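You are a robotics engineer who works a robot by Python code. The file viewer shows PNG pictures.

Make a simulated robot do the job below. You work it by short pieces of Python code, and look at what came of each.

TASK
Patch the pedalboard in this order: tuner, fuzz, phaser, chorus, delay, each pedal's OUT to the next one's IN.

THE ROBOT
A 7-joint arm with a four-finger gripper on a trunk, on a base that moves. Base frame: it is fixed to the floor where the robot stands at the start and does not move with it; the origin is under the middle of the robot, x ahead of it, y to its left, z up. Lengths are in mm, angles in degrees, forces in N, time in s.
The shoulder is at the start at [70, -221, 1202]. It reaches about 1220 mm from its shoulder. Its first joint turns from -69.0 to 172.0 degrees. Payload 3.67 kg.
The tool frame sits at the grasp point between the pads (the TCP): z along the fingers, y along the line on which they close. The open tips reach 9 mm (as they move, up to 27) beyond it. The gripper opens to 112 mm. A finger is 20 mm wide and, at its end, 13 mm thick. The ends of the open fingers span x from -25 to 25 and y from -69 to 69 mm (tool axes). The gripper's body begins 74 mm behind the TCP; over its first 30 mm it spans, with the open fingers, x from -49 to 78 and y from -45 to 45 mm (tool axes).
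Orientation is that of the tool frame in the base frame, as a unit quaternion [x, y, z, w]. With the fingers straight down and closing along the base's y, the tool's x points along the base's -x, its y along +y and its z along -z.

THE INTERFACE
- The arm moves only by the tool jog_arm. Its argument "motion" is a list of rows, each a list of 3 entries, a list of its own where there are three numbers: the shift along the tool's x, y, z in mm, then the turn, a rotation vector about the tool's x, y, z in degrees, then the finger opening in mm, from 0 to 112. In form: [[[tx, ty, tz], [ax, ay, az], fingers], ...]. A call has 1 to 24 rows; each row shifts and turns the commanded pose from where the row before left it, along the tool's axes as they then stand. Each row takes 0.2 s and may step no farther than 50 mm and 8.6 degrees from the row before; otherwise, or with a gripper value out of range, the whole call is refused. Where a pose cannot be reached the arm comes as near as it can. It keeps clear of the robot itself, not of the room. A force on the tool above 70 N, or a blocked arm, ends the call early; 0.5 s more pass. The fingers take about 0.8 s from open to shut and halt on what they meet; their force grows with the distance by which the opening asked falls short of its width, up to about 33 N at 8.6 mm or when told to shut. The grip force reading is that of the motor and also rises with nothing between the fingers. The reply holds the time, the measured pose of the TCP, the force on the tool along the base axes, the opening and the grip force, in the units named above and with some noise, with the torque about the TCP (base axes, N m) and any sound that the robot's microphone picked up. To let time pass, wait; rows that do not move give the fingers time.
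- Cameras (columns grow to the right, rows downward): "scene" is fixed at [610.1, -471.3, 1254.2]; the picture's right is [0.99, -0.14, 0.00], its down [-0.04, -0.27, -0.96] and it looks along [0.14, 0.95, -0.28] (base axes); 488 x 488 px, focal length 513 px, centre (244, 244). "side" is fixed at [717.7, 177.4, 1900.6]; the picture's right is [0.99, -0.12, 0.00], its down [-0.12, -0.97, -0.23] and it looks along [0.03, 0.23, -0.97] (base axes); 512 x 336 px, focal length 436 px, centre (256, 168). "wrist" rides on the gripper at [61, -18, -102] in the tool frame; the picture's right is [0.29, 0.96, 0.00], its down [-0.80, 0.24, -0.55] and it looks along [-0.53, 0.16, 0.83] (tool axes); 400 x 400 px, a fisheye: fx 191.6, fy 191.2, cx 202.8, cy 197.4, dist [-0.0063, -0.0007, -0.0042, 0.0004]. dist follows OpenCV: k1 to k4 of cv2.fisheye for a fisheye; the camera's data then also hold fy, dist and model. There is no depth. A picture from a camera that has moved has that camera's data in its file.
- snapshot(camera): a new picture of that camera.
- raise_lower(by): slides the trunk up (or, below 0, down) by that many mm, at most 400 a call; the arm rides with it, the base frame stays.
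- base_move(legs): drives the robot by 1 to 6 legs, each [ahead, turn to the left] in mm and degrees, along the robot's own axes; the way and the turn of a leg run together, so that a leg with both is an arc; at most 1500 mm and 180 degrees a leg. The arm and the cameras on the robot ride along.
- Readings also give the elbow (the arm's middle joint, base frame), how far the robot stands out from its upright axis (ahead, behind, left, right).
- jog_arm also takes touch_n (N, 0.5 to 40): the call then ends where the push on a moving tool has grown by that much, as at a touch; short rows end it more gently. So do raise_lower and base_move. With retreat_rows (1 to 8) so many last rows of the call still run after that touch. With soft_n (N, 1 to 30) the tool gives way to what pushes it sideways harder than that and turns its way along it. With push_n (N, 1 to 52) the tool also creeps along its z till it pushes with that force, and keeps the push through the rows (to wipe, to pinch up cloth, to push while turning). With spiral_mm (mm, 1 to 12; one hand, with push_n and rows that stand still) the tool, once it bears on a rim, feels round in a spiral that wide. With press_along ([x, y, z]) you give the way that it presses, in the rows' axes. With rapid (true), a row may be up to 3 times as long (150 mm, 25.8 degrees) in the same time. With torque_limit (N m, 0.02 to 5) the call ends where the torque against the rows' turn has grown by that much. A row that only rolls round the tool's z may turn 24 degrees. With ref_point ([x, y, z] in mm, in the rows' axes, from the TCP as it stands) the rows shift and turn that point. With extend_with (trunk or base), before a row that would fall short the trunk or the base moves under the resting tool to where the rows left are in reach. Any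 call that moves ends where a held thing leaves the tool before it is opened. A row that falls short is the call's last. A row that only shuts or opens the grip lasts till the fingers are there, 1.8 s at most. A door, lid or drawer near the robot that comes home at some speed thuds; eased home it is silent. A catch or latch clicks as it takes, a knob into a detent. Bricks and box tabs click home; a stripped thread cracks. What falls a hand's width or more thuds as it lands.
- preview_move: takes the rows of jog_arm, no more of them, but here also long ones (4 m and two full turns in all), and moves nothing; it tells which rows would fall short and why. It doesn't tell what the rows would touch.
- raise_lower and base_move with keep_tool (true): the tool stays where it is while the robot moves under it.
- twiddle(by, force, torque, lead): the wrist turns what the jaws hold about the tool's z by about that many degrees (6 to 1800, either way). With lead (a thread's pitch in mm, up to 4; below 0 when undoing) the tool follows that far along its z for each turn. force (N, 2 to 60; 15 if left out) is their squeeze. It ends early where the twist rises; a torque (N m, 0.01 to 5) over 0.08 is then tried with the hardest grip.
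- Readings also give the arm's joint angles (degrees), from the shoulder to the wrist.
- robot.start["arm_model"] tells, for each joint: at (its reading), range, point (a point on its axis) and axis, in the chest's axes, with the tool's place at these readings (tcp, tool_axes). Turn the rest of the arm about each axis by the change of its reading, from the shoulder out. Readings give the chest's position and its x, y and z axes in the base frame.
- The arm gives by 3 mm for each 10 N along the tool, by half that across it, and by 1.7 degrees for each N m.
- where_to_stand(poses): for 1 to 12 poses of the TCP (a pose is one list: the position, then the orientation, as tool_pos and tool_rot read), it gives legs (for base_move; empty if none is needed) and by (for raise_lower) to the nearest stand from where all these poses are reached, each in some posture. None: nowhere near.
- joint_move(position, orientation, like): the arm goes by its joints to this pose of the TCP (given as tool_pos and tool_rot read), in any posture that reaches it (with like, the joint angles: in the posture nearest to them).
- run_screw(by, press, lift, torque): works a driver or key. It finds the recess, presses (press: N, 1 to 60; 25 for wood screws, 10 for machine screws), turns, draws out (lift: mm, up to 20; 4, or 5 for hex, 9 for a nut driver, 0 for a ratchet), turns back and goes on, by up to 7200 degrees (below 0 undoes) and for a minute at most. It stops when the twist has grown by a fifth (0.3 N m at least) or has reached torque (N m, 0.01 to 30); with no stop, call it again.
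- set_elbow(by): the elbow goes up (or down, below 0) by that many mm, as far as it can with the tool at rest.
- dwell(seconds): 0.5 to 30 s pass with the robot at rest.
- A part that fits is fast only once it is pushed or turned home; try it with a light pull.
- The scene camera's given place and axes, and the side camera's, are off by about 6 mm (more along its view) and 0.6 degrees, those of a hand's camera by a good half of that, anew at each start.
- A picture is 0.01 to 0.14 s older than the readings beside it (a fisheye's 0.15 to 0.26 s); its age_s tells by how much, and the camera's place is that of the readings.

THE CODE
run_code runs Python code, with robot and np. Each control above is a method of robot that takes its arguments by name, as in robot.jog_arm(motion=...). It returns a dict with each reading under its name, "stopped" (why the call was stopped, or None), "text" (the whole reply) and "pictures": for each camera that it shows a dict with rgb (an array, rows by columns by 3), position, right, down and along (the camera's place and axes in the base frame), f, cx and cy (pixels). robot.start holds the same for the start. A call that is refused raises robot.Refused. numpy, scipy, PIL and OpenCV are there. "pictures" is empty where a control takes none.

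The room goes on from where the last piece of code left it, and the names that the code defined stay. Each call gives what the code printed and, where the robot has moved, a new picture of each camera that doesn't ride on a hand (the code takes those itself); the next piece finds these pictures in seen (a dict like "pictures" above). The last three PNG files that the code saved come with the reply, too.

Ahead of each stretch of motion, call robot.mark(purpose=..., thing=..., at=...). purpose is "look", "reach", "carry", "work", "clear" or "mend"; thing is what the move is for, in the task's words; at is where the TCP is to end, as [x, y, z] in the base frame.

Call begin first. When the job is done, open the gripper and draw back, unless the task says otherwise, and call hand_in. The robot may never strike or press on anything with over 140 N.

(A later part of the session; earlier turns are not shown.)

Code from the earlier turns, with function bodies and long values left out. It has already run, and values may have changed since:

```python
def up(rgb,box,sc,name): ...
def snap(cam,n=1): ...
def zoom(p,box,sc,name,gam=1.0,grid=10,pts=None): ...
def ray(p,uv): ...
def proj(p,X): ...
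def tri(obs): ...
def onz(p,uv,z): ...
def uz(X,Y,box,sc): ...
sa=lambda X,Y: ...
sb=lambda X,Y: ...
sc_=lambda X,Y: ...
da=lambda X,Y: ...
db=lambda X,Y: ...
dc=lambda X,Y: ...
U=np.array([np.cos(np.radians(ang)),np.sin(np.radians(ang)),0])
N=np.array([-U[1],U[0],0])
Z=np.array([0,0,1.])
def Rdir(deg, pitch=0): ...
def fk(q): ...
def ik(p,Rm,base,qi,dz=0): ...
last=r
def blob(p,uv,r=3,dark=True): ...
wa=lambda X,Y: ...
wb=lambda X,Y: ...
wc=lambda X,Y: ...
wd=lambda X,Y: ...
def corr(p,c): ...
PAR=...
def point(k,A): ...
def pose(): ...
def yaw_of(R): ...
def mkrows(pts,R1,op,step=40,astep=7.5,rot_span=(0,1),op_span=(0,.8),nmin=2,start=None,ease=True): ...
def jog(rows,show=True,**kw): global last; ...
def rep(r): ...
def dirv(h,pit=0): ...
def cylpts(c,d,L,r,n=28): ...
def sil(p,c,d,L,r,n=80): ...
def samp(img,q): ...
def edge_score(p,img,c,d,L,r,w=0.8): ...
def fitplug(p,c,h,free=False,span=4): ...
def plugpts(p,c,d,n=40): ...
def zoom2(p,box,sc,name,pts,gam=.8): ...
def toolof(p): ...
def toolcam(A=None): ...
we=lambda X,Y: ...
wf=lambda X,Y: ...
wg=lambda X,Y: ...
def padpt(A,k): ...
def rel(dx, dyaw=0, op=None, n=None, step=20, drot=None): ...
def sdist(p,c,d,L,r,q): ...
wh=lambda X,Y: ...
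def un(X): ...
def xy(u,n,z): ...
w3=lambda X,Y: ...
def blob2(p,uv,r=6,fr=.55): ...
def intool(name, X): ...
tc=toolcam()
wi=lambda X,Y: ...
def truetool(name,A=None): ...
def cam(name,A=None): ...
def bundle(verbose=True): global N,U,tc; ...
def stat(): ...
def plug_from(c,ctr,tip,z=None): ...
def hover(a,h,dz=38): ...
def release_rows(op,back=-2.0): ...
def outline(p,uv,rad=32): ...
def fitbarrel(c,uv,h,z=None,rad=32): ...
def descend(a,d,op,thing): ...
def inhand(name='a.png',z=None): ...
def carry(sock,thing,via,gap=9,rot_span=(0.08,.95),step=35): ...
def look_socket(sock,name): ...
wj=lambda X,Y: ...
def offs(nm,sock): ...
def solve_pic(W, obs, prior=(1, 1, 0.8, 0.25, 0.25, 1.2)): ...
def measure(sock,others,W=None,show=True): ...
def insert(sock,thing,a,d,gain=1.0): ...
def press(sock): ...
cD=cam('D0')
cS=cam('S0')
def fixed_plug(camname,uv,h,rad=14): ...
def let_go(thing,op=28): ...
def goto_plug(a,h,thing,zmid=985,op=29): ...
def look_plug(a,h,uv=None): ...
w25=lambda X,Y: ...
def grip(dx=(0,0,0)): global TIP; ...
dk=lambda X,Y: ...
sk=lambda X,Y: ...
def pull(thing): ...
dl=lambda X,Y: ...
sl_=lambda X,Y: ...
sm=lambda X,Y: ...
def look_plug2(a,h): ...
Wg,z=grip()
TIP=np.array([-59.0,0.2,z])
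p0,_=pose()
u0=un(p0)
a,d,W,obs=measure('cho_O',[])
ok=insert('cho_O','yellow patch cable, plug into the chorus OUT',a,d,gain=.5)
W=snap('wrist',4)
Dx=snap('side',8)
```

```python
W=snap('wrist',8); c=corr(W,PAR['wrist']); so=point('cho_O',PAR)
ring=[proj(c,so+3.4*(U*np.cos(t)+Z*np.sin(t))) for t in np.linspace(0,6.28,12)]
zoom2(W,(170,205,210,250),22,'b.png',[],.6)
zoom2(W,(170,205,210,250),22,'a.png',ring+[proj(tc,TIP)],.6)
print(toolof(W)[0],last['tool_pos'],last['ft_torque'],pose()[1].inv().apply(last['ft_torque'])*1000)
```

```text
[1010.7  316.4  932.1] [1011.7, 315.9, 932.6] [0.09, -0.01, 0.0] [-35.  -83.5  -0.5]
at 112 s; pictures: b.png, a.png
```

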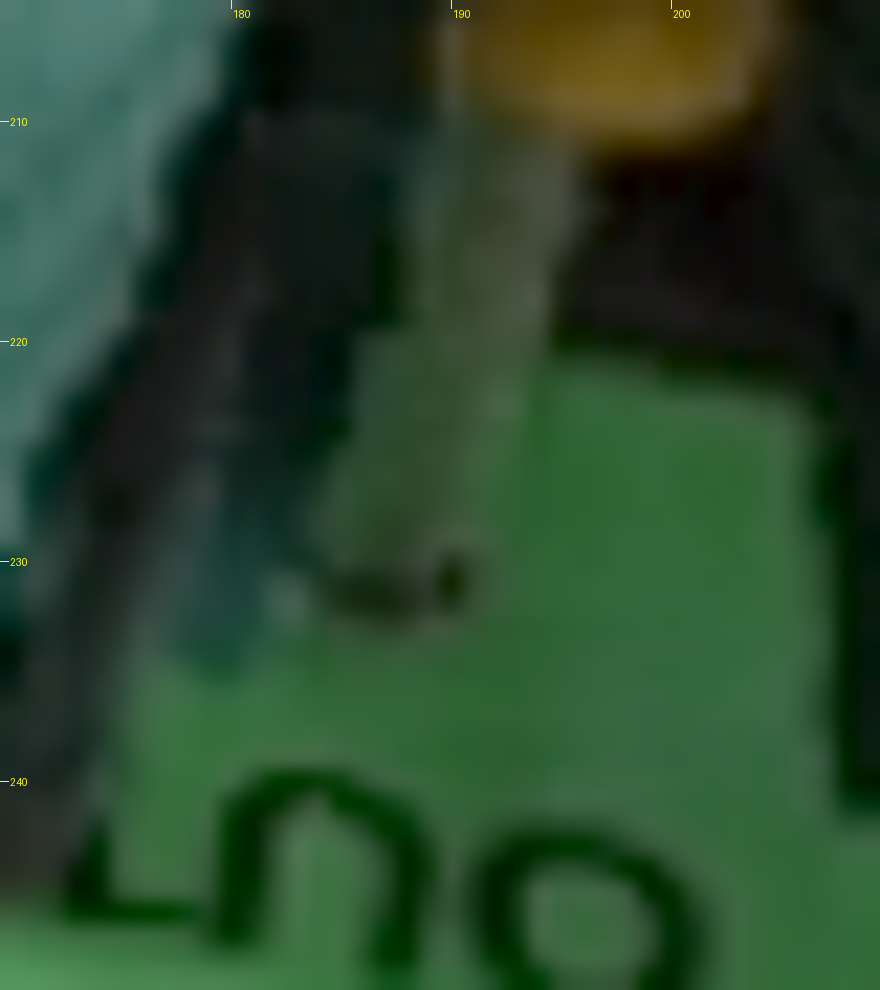

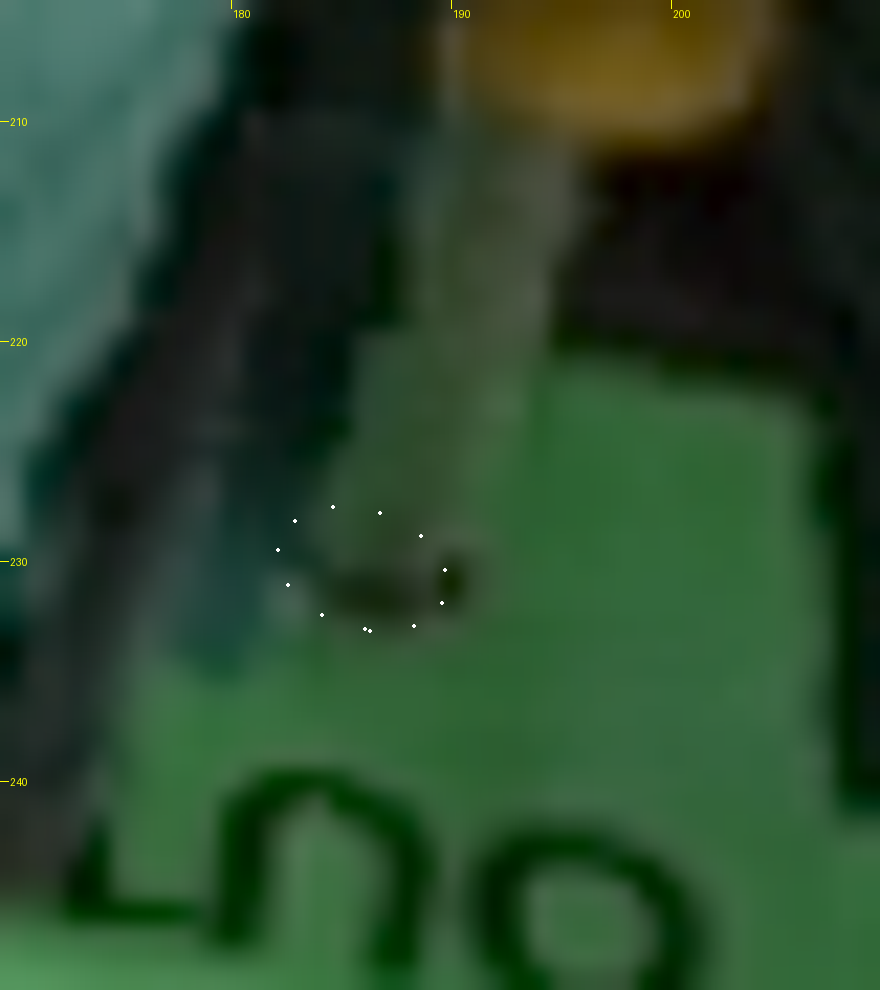

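```python
robot.mark(purpose='work',thing='yellow patch cable, plug into the chorus OUT',at=[float(x) for x in so-N*28+Z*21])
r=jog([[[-0.3,0.5,-1.3],[0,0,0],0],[[-2,0,0],[0,0,0],0]]+[[[-3,0,0],[0,0,0],0]]*3,touch_n=9); stat()
depth=(pose()[0]-so)@N-TIP[0]; print(depth)
if depth>7:
    ok=press('cho_O')
    if ok: pull('yellow plug in the chorus OUT')
W=snap('wrist',4); zoom2(W,(160,160,300,280),6,'b.png',[],.5)
Sx=snap('scene',8); Dx=snap('side',8)
zoom(Dx,(130,150,290,250),9,'a.png',.7)
```

```text
t: 113.2 | tool_pos: [1016.0, 324.8, 931.8] | tool_rot: [-0.507, 0.862, 0.003, -0.001] | contact_force: [-2.4, -3.1, 2.7] | ft_torque: [0.08, -0.04, 0.03] | opening: 14.3 | gripper_force: 33.9 | joint angles: [132.0, 25.7, 3.0, 91.2, -28.9, -42.4, -10.6] | joints allow a turn about the tool's z of: [240.0, -180.0]
un [451.1 -46.4 931.8] force in tool [ 3.9  0.6 -2.7]
12.545466529392748
t: 115.8 | tool_pos: [1025.1, 341.9, 932.4] | tool_rot: [-0.505, 0.863, -0.004, -0.007] | contact_force: [-1.8, -6.8, 0.1] | ft_torque: [-0.1, 0.03, -0.06] | opening: 14.3 | gripper_force: 33.1 | joint angles: [130.2, 24.6, 4.0, 88.0, -27.9, -44.6, -10.8] | joints allow a turn about the tool's z of: [240.0, -180.0] | heard: snap | stopped in row 11: the force on the tool changed by as much as was asked; the commanded pose now lies on the row's line, as far along as the tool got
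un [450.7 -27.  932.4] force in tool [ 6.8 -1.8  0. ]
depth 31.913176974943745
t: 116.6 | tool_pos: [1025.0, 341.6, 932.0] | tool_rot: [-0.505, 0.863, -0.001, -0.002] | contact_force: [4.5, 4.5, -4.0] | ft_torque: [-0.09, 0.02, -0.07] | opening: 14.3 | gripper_force: 32.6 | joint angles: [130.6, 24.7, 3.8, 88.7, -28.1, -43.6, -10.7] | joints allow a turn about the tool's z of: [240.0, -180.0]
un [450.8 -27.3 932. ] force in tool [-6.1 -1.7  4. ]
at 117 s; pictures: scene, side, b.png, a.png
```

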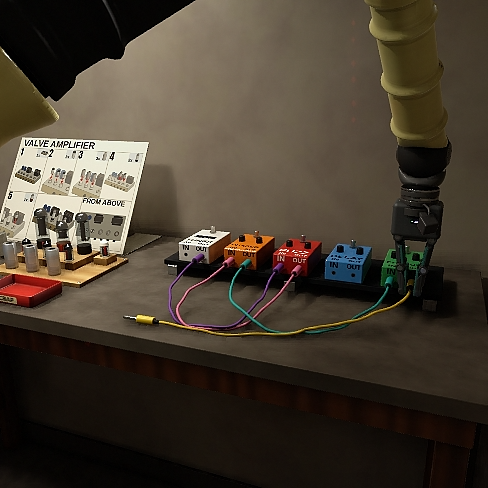

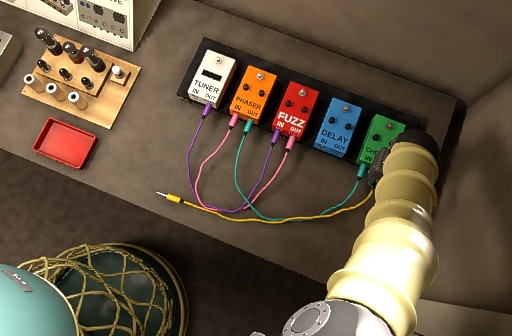

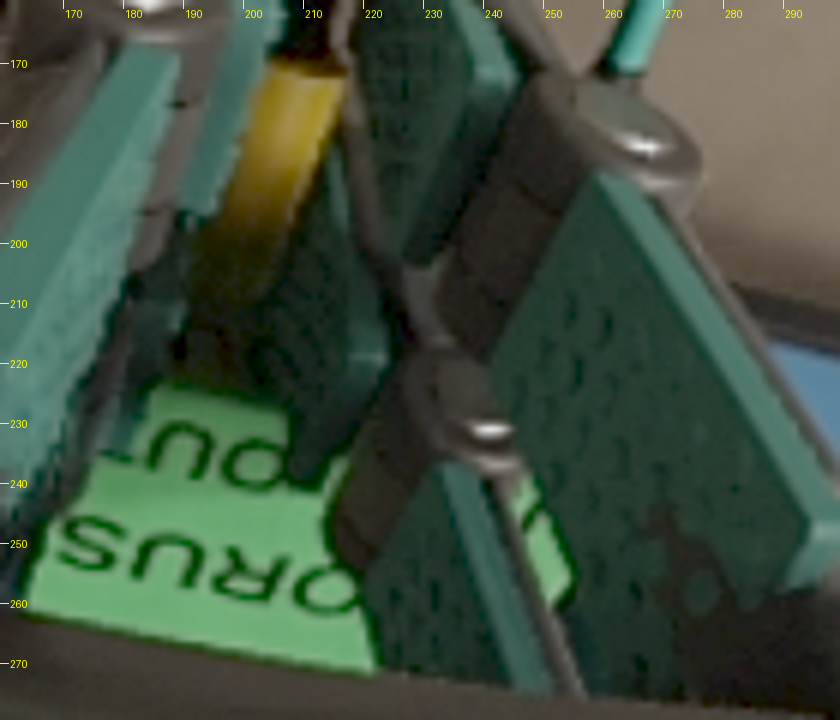

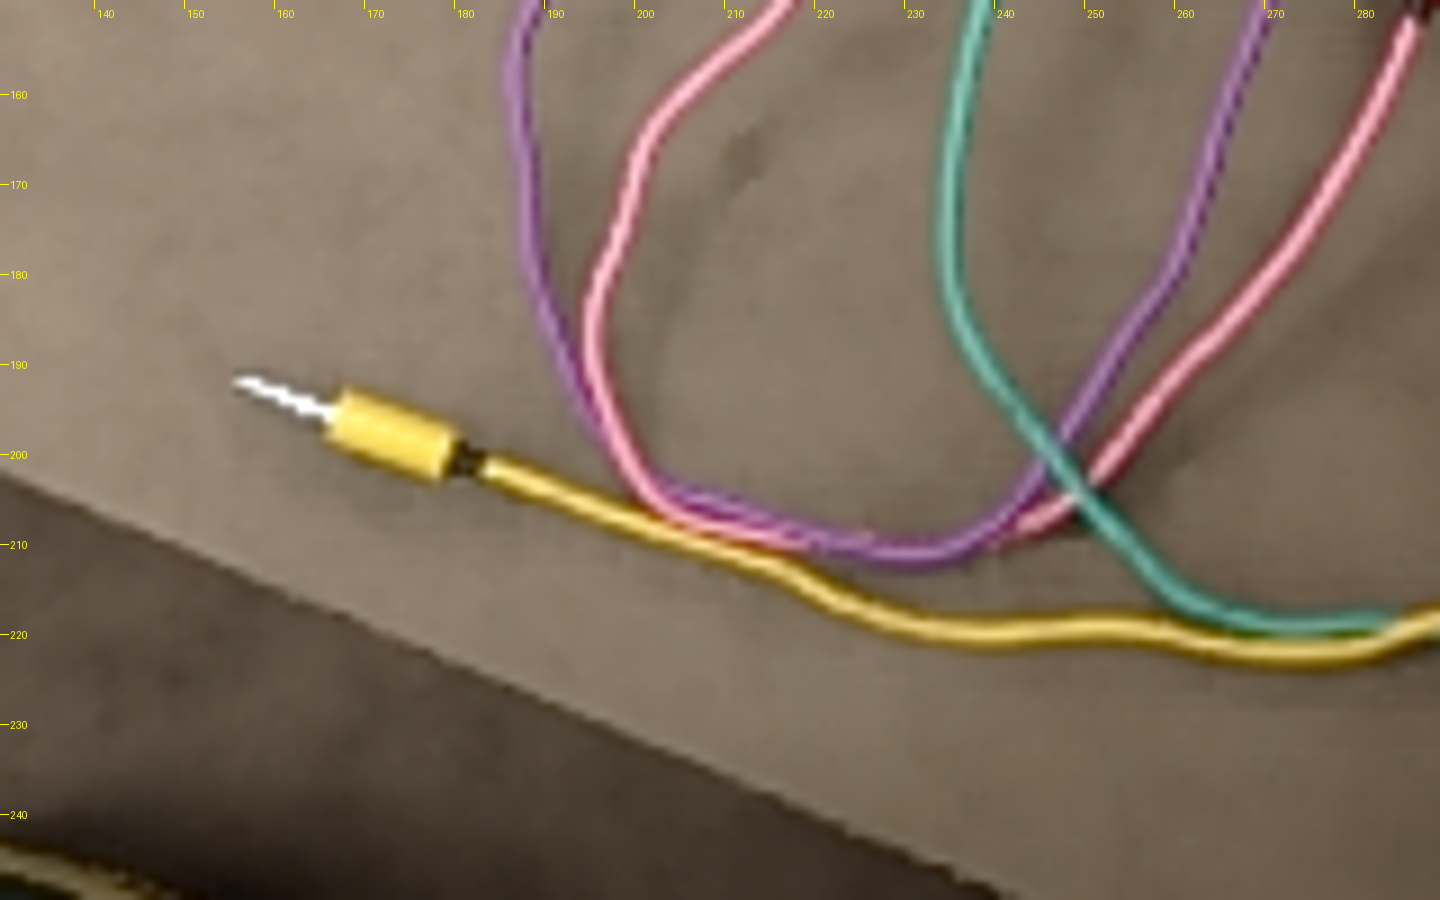

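```python
a,h,l=plug_from(cD,uz(391,435,(130,150),9),uz(232,379,(130,150),9)); print(a,h,l,un(a))
let_go('yellow plug in the chorus OUT',op=22)
goto_plug(a,h,'yellow patch cable, left plug',zmid=982,op=26)
at,d=look_plug(a,h)
```

```text
[549.  364.4 867.6] 153.90642660182695 45.476565134789496 [  23.5 -238.3  867.6]
16
t: 121.2 | tool_pos: [559.2, 356.1, 924.1] | tool_rot: [0.974, -0.226, 0.001, 0.0] | contact_force: [-0.6, 0.2, 0.1] | ft_torque: [0.04, 0.04, 0.02] | opening: 25.5 | gripper_force: 0.1 | joint angles: [142.4, 4.3, 22.4, 135.6, -60.1, -19.5, -33.9] | joints allow a turn about the tool's z of: [180.0, -150.0]
[545.8 364.9 867.6] 155.15272755851237 [28.   7.2] tool [-16.   -1.8  58. ] [-100.     2.    -0.2]
at 121 s; pictures: scene, side, a.png, b.png
```

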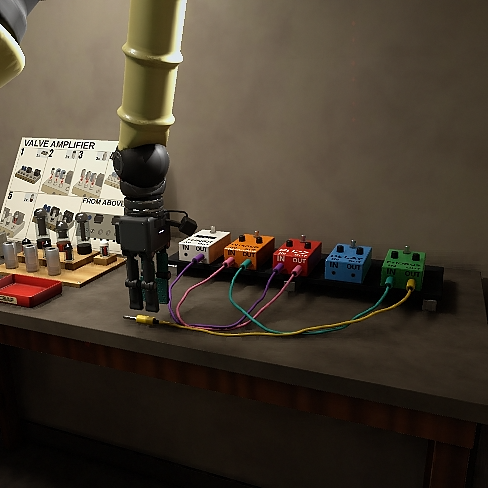

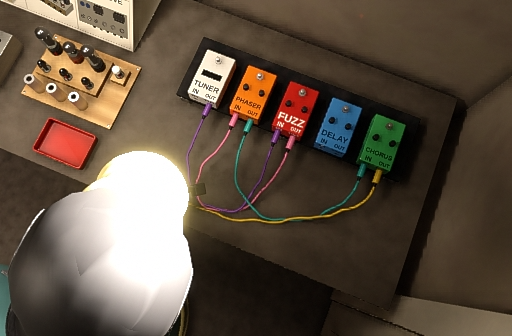

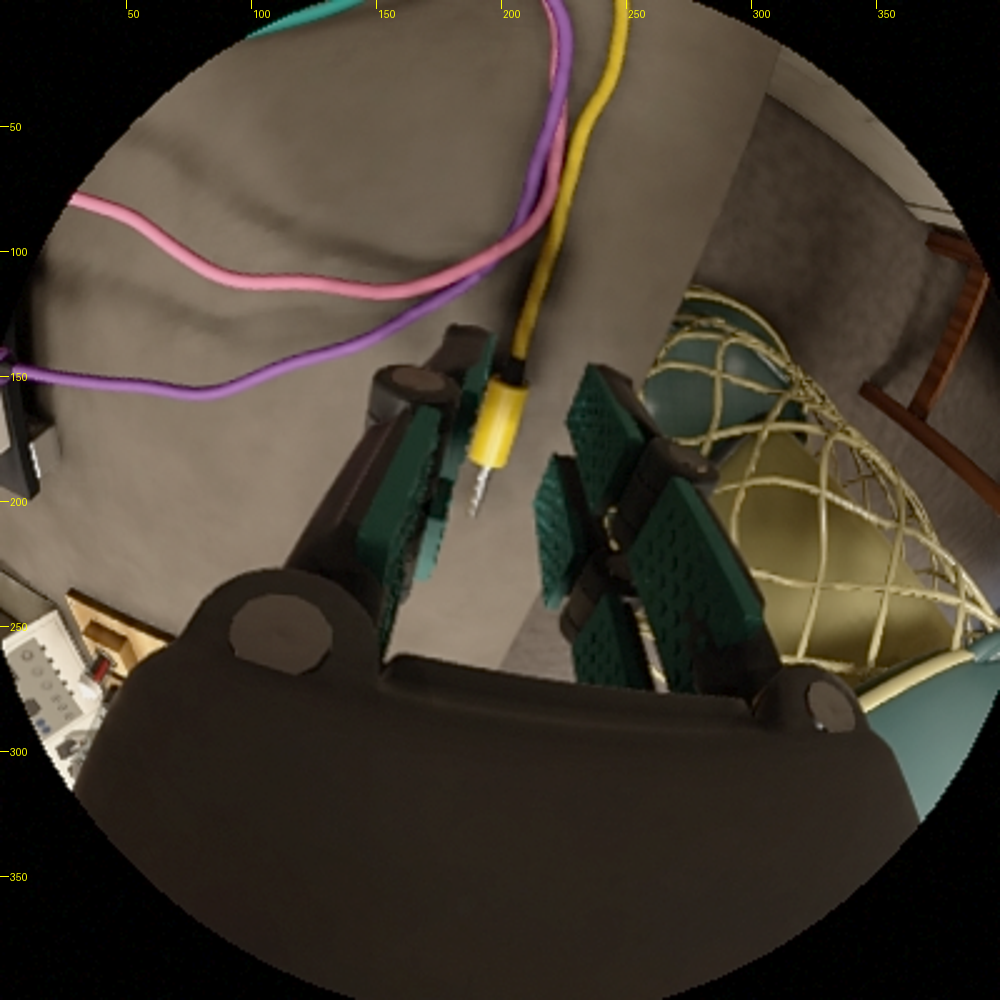

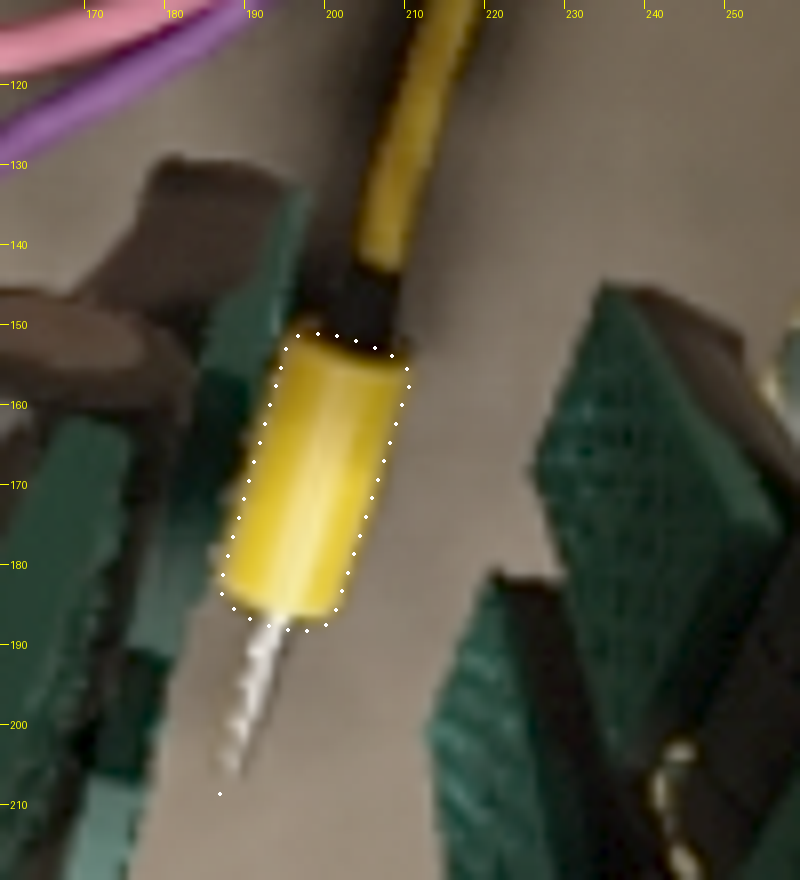

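```python
descend(np.array([-13.2,-1.6,57.0]),np.array([-100,1.2,0]),25.5,'yellow patch cable, left plug')
W=inhand()
```

```text
t: 122.3 | tool_pos: [560.2, 358.5, 889.3] | tool_rot: [0.976, -0.219, 0.0, 0.0] | contact_force: [0.0, 0.0, -0.3] | ft_torque: [-0.01, -0.02, 0.01] | opening: 25.5 | gripper_force: 0.2 | joint angles: [139.4, -0.5, 19.7, 134.7, -63.8, -14.0, -30.4] | joints allow a turn about the tool's z of: [190.0, -150.0]
z 22.013021398534647
[-13.7  -2.2  22. ] 181.1267350036211 [27.6  7.3]
at 122 s; pictures: scene, side, a.png
```

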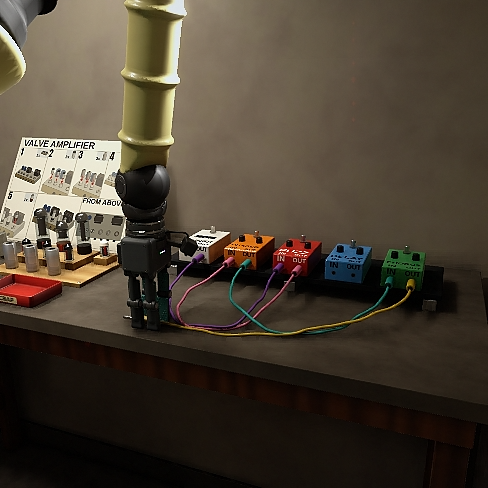

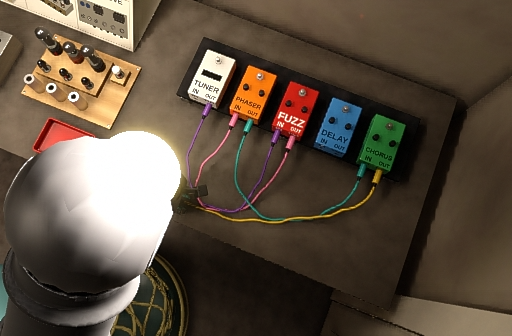

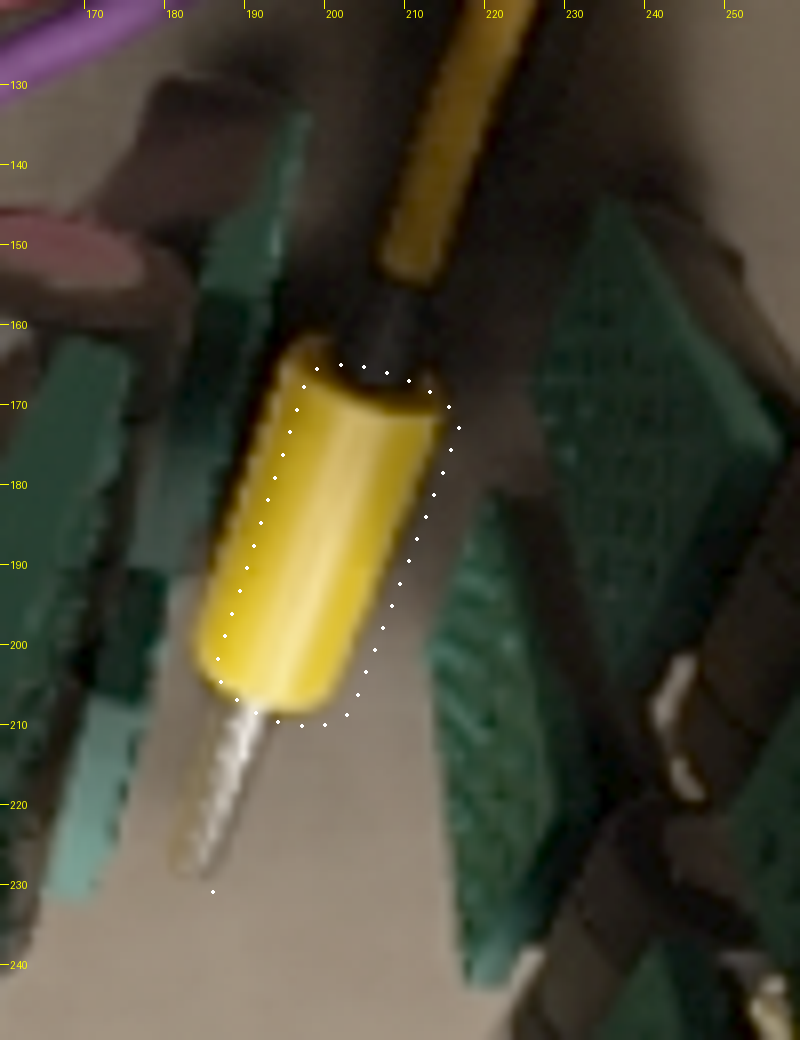

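```python
Wg,z=grip((0.7,-1.2,0.3))
assert 12<last['opening']<16
TIP=np.array([-58.8,0.2,z])
zoom2(Wg,(160,190,230,270),8,'c.png',[proj(tc,[x,TIP[1],TIP[2]]) for x in (TIP[0],TIP[0]+10,TIP[0]+20)],.6)
p0,_=pose(); u0=un(p0)
carry('del_I','yellow patch cable, plug to the delay IN',[xy(u0[0]+6,u0[1]+2,u0[2]+38),xy(130,-185,985),xy(250,-118,975),xy(300,-95,945)],gap=8,step=36,rot_span=(.1,.9))
a,d,W,obs=measure('del_I',[])
zoom2(W,(0,0,400,300),3,'a.png',[o[1] for o in obs],.7)
```

```text
t: 123.3 | tool_pos: [561.5, 359.5, 889.6] | tool_rot: [0.976, -0.219, 0.0, 0.0] | contact_force: [0.0, 0.1, 0.0] | ft_torque: [-0.03, -0.01, 0.0] | opening: 14.3 | gripper_force: 32.8 | joint angles: [139.2, -0.1, 19.7, 134.5, -63.8, -14.2, -30.8] | joints allow a turn about the tool's z of: [190.0, -150.0]
z in hand 21.215309967108738
15 [305.  -66.5 932.5]
t: 126.9 | tool_pos: [878.1, 380.7, 930.7] | tool_rot: [-0.508, 0.861, -0.001, 0.0] | contact_force: [-0.5, -0.4, 0.0] | ft_torque: [0.04, 0.0, -0.01] | opening: 14.3 | gripper_force: 32.5 | joint angles: [135.8, 15.3, 4.5, 104.9, -26.2, -33.4, -0.6] | joints allow a turn about the tool's z of: [200.0, -200.0]
blob touches border (np.int64(183), np.int64(237))
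socket in tool [-63.2  -2.9  20.3] axis [-100.    -1.6    0.2] off [-4.4 -3.1 -0.9] res [0.  0.1] e [-1.   0.4 -0.7 -0.  -0.1 -0.7] z 931.4938663877396 930.7
at 127 s; pictures: scene, side, c.png, b.png, a.png
```

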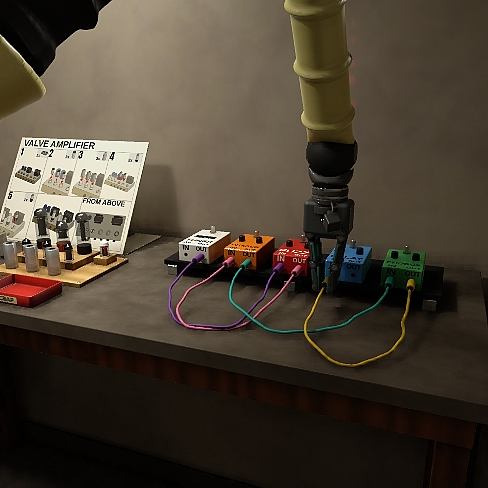

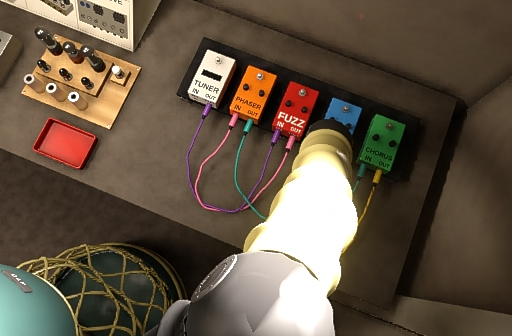

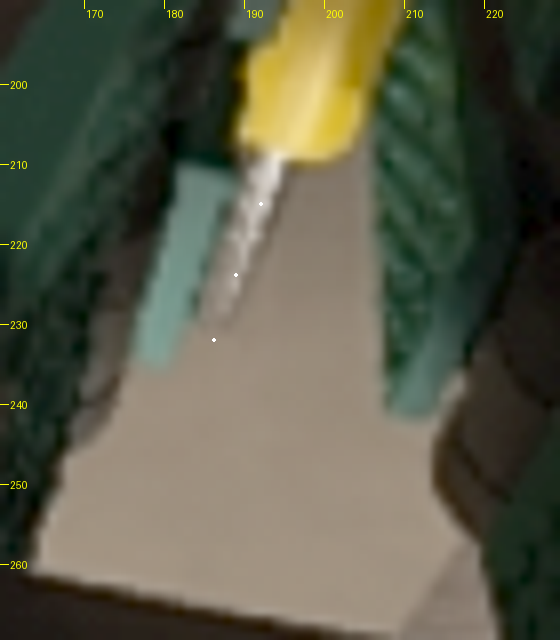

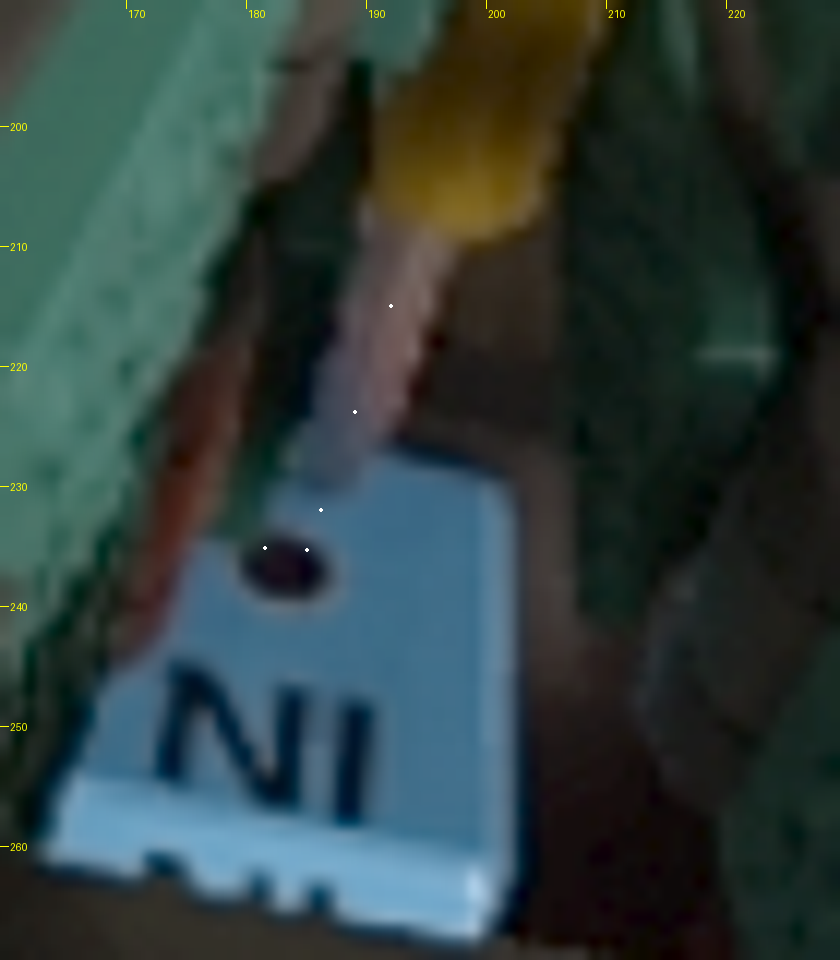

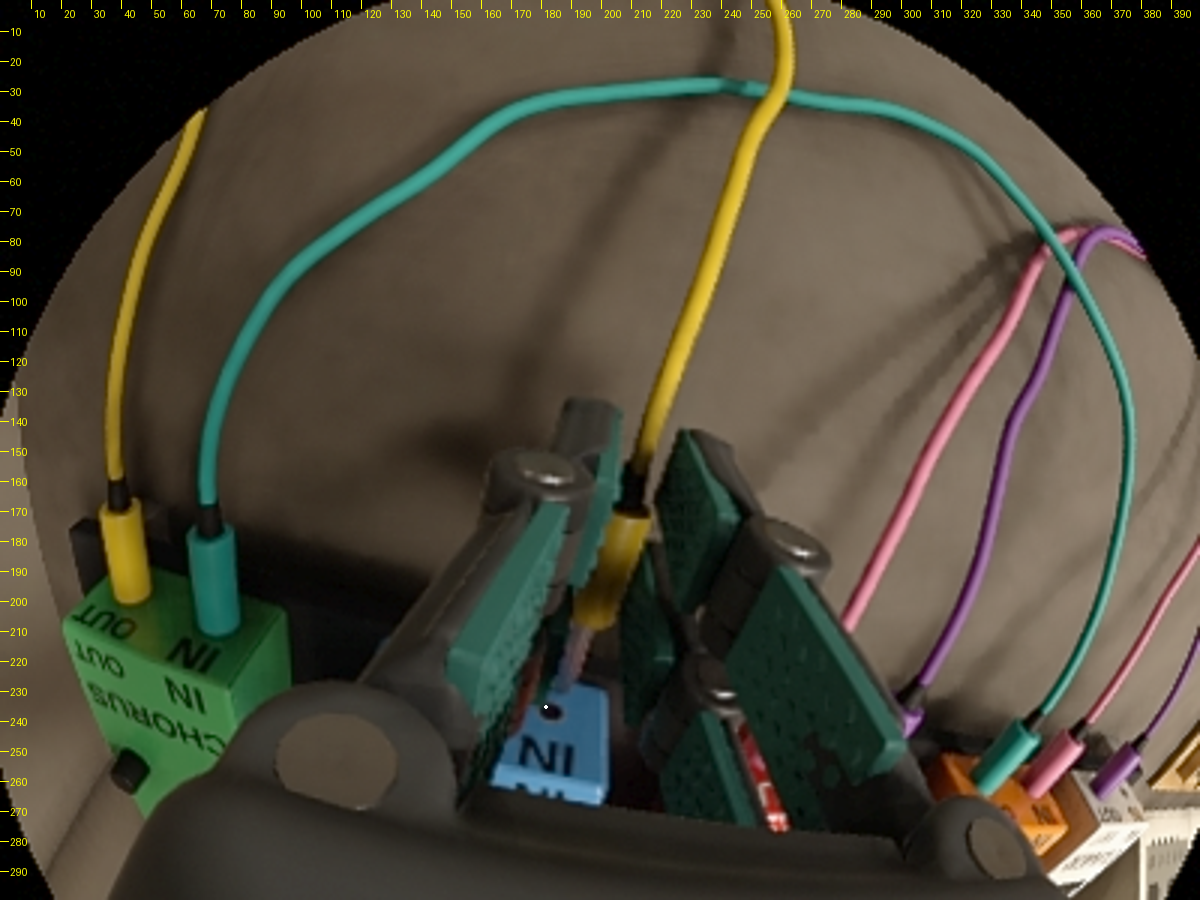

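```python
tp,tR,rr=solve_pic(W,[('del_I',np.array(uz(285,568,(160,190),12)))]); so=point('del_I',PAR); a=tR.inv().apply(so-tp); d=tR.inv().apply(N*100)
TIP=np.array([-58.0,0.3,21.3]); print(a,d,a-TIP,rr.x,tp,toolof(W)[0],un(pose()[0]))
```

```text
[-64.1  -1.2  19.7] [-100.     0.2    0.1] [-6.1 -1.5 -1.6] [-0.2 -0.2 -0.1  0.  -0.   0.4] [878.5 381.1 930.9] [878.2 381.  930.8] [303.4 -64.4 930.7]
at 127 s; pictures: none, as the robot has not moved
```

```python
ok=insert('del_I','yellow patch cable, plug into the delay IN',a,d,gain=.75)
if ok: pull('yellow plug in the delay IN')
W=snap('wrist',4); zoom2(W,(160,160,300,280),6,'b.png',[],.5)
```

```text
t: 128.8 | tool_pos: [888.5, 394.5, 933.0] | tool_rot: [-0.509, 0.861, -0.001, -0.001] | contact_force: [-1.2, -2.1, -1.2] | ft_torque: [-0.11, 0.05, -0.04] | opening: 14.3 | gripper_force: 32.5 | joint angles: [134.8, 15.1, 5.4, 102.2, -25.6, -35.3, -1.0] | joints allow a turn about the tool's z of: [200.0, -200.0]
un [305.8 -47.3 933. ] force in tool [2.4 0.  1.2]
depth 10.484874292570701
t: 131.8 | tool_pos: [898.4, 412.7, 933.5] | tool_rot: [-0.507, 0.862, -0.005, -0.005] | contact_force: [-2.7, -5.3, 0.5] | ft_torque: [-0.16, 0.03, -0.07] | opening: 14.3 | gripper_force: 32.7 | joint angles: [133.1, 14.6, 6.6, 98.8, -25.5, -37.7, -0.7] | joints allow a turn about the tool's z of: [210.0, -200.0] | heard: snap | stopped in row 12: the force on the tool changed by as much as was asked; the commanded pose now lies on the row's line, as far along as the tool got
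un [305.6 -26.5 933.5] force in tool [ 6.  -0.2 -0.4]
depth 31.20254114225851
t: 132.6 | tool_pos: [898.4, 412.4, 933.0] | tool_rot: [-0.507, 0.862, 0.001, -0.001] | contact_force: [0.3, 2.8, -3.5] | ft_torque: [-0.17, 0.08, 0.04] | opening: 14.3 | gripper_force: 32.7 | joint angles: [133.3, 15.1, 6.6, 99.3, -25.6, -36.9, -0.9] | joints allow a turn about the tool's z of: [210.0, -200.0]
un [305.7 -26.8 933. ] force in tool [-2.6  1.1  3.5]
at 133 s; pictures: scene, side, b.png
```

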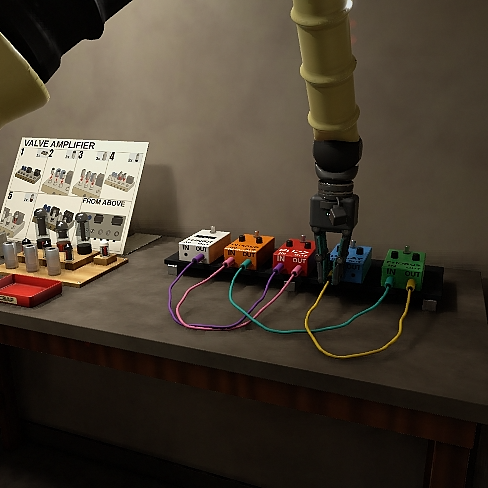

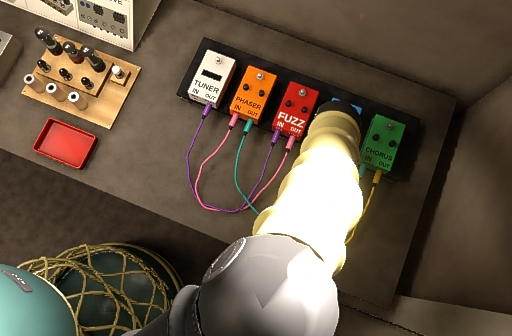

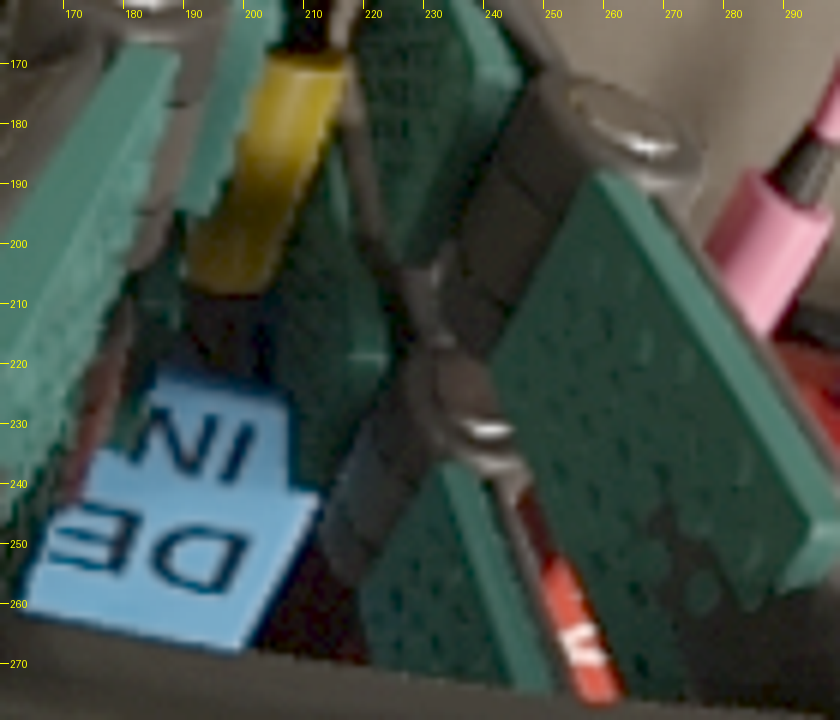

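```python
let_go('yellow plug in the delay IN',op=26)
p0,R0=pose(); u0=un(p0); tgt=xy(u0[0]-20,-150,1110)
robot.mark(purpose='clear',thing='pedalboard',at=[float(x) for x in tgt])
jog(mkrows([xy(u0[0],u0[1]-3,u0[2]+40),tgt],R0,112,step=40,op_span=(.35,1)))
Sf=snap('scene',8); Df=snap('side',8); Wf=snap('wrist',4)
ks=['tun_O','fuz_I','fuz_O','pha_I','pha_O','cho_I','cho_O','del_I']
pts=[]
for k in ks: pts+=list(sil(cS,point(k,PAR)-N*15.3,N,30.5,7,16)[0])
zoom2(Sf,(160,220,450,370),5.4,'a.png',pts,.6)
zoom(Wf,(0,60,400,290),4,'b.png',.6,grid=50)
zoom(Df,(0,0,512,336),3,'c.png',.7,grid=50)
```

```text
t: 135.5 | tool_pos: [820.3, 316.7, 1107.2] | tool_rot: [-0.508, 0.861, 0.001, 0.003] | contact_force: [0.2, 0.5, 0.2] | ft_torque: [-0.03, 0.02, -0.01] | opening: 111.8 | gripper_force: 0.2 | joint angles: [158.0, 17.4, 2.9, 115.7, -25.0, -44.5, -1.1] | joints allow a turn about the tool's z of: [140.0, -200.0]
at 135 s; pictures: scene, side, a.png, b.png, c.png
```

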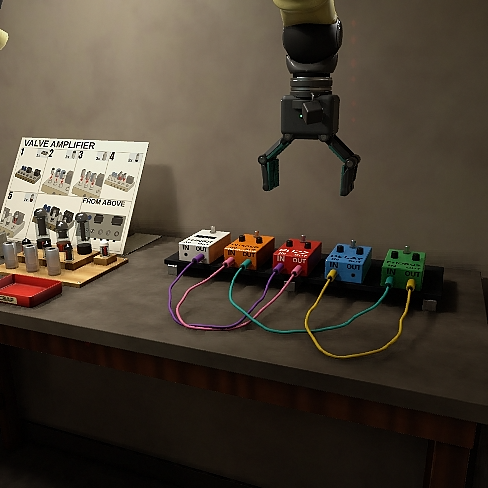

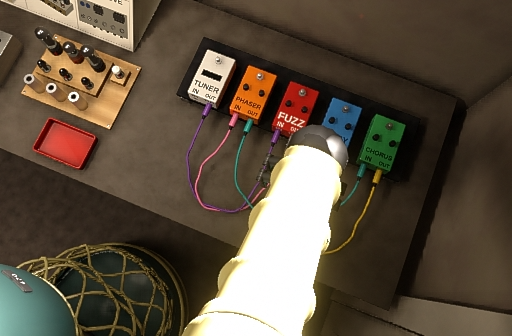

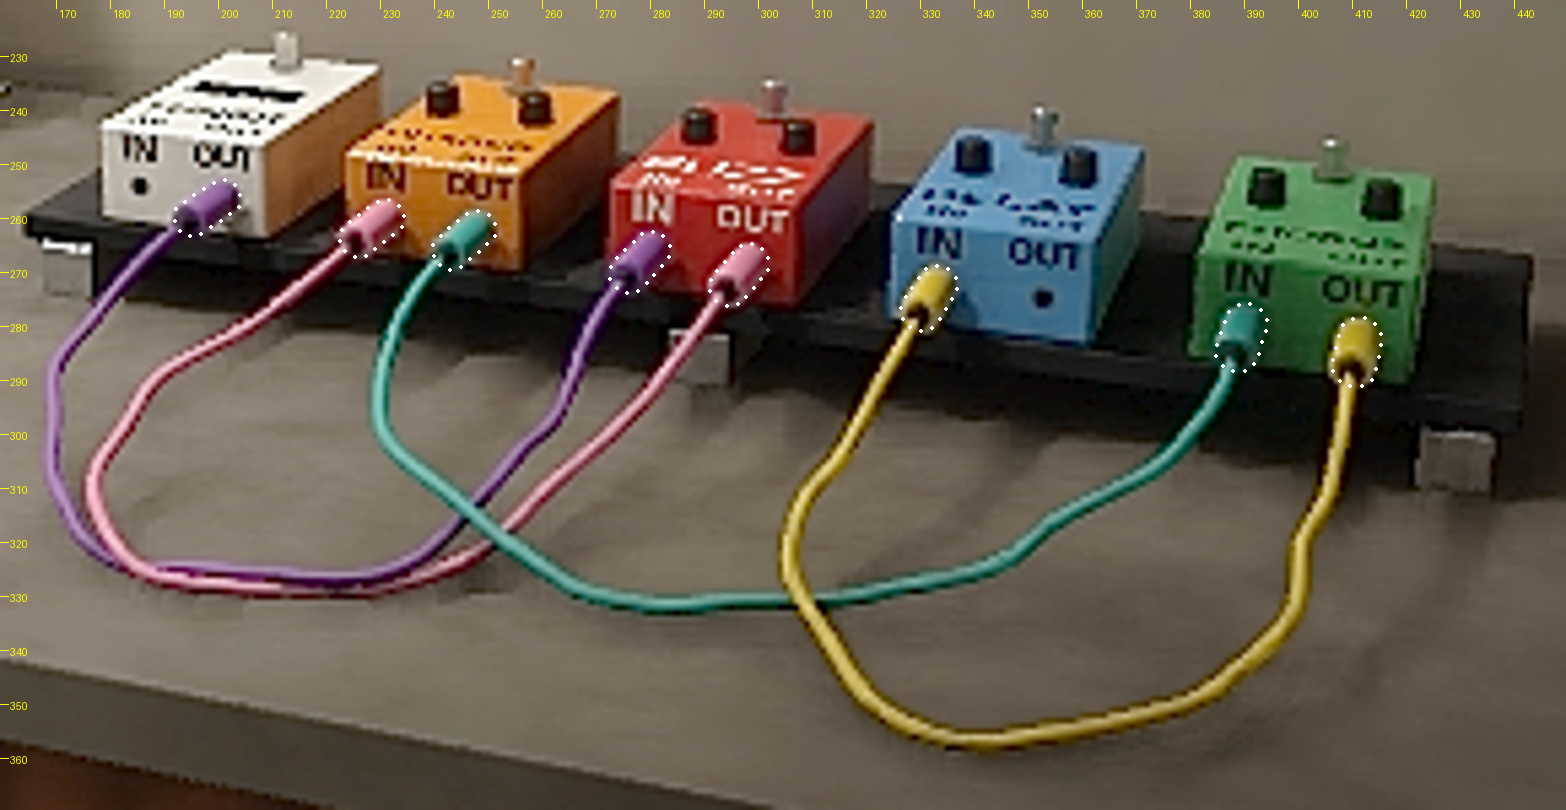

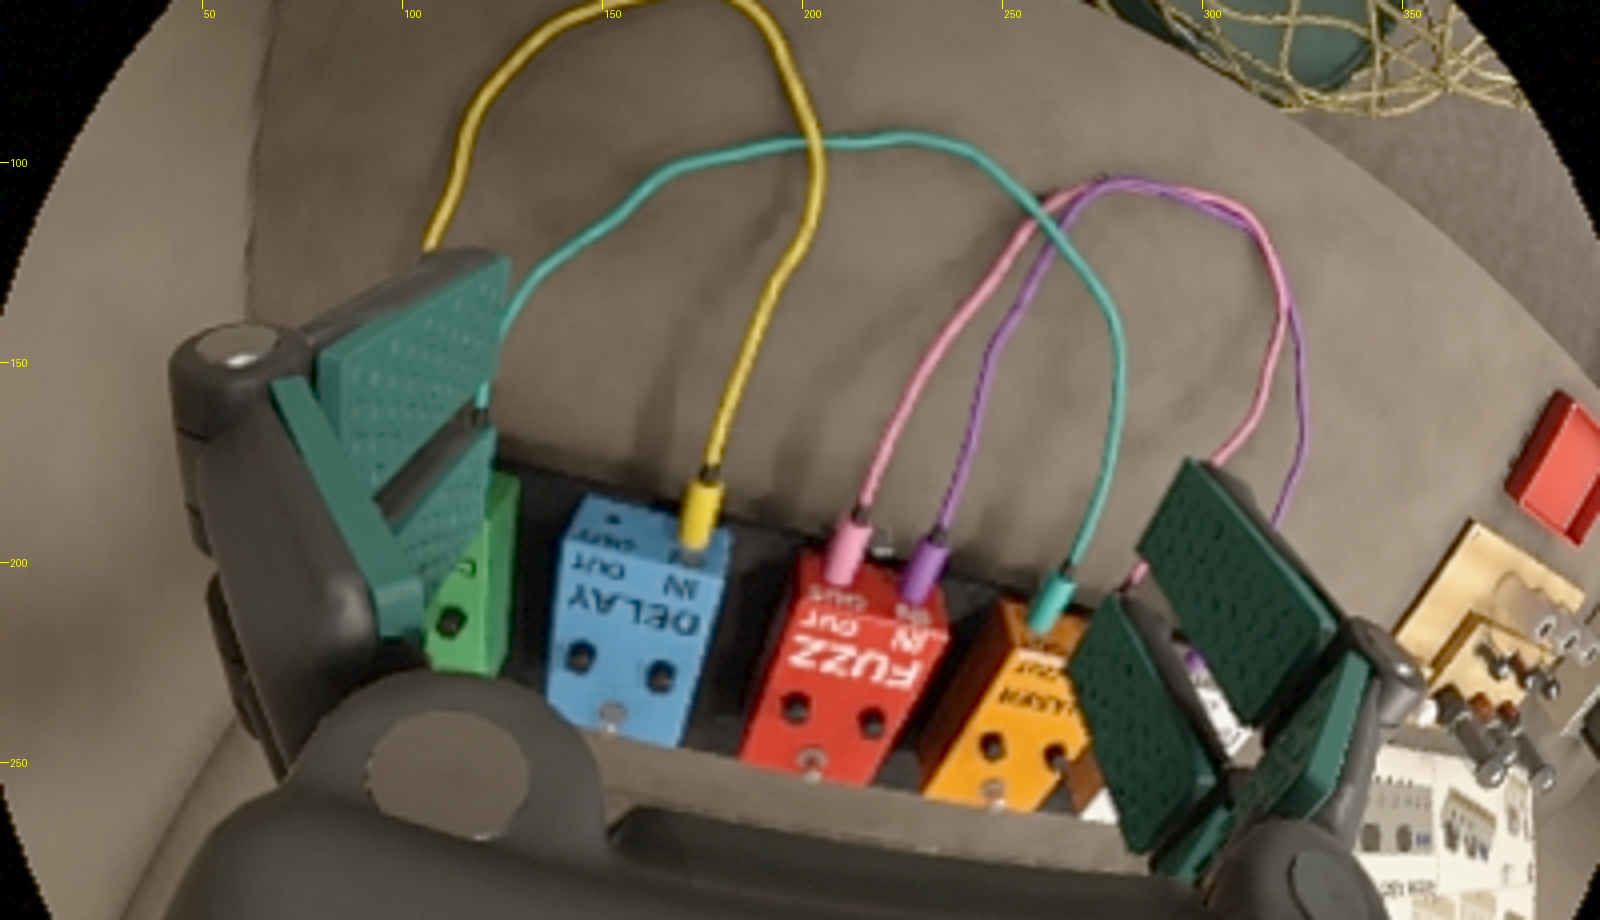

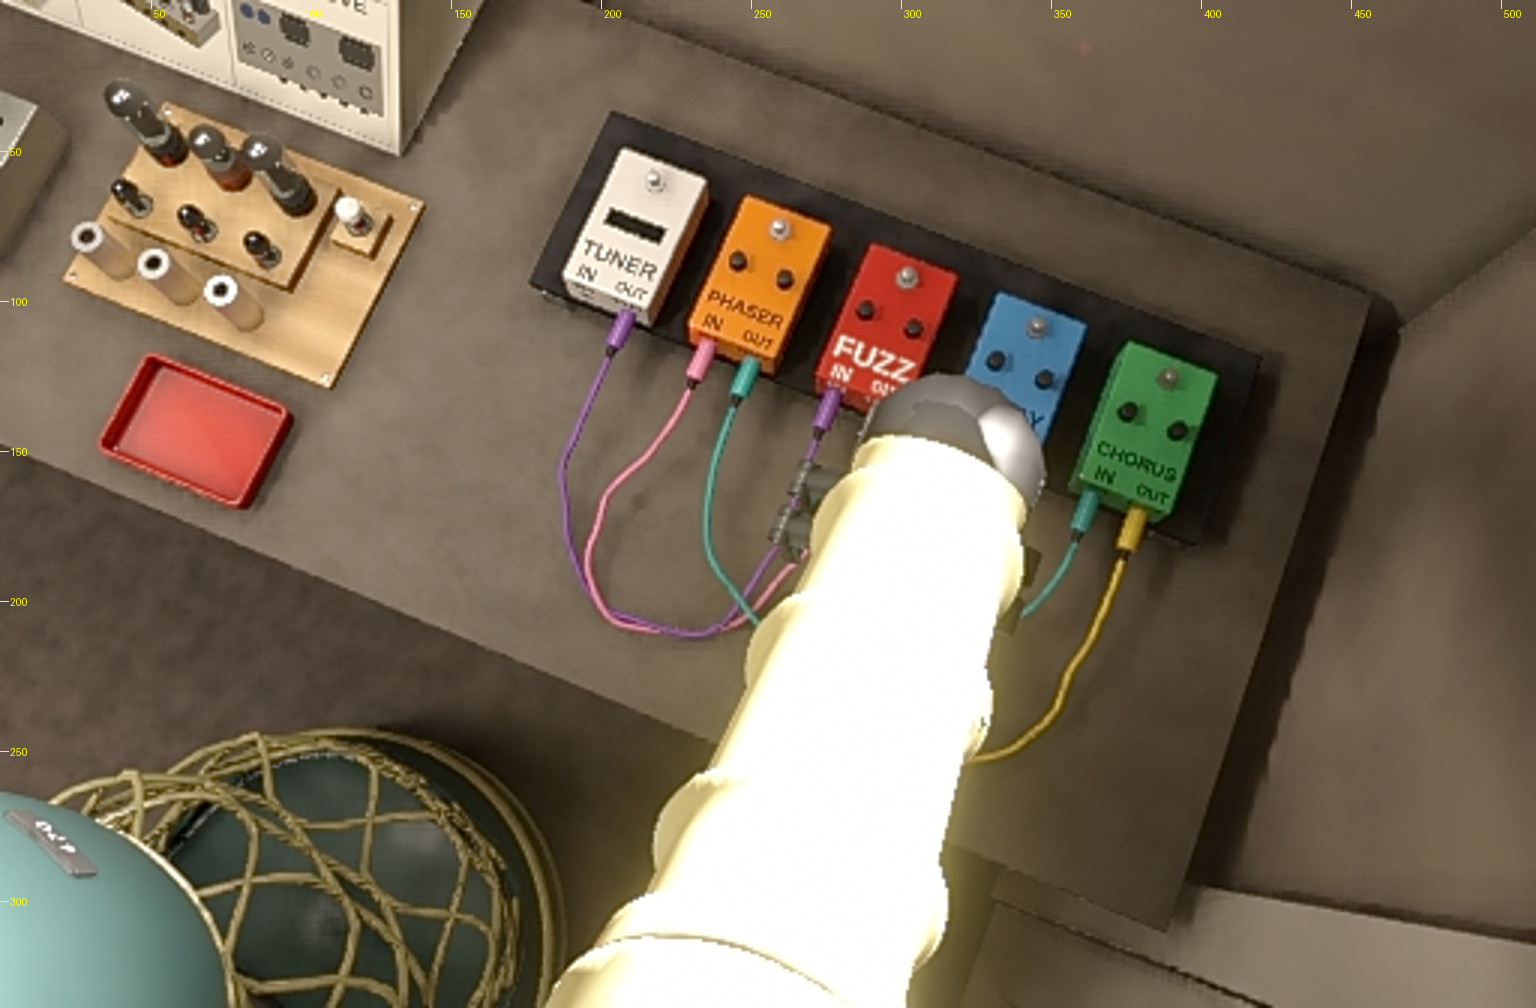

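Request:
hand_in()

```text
Handed in.
```

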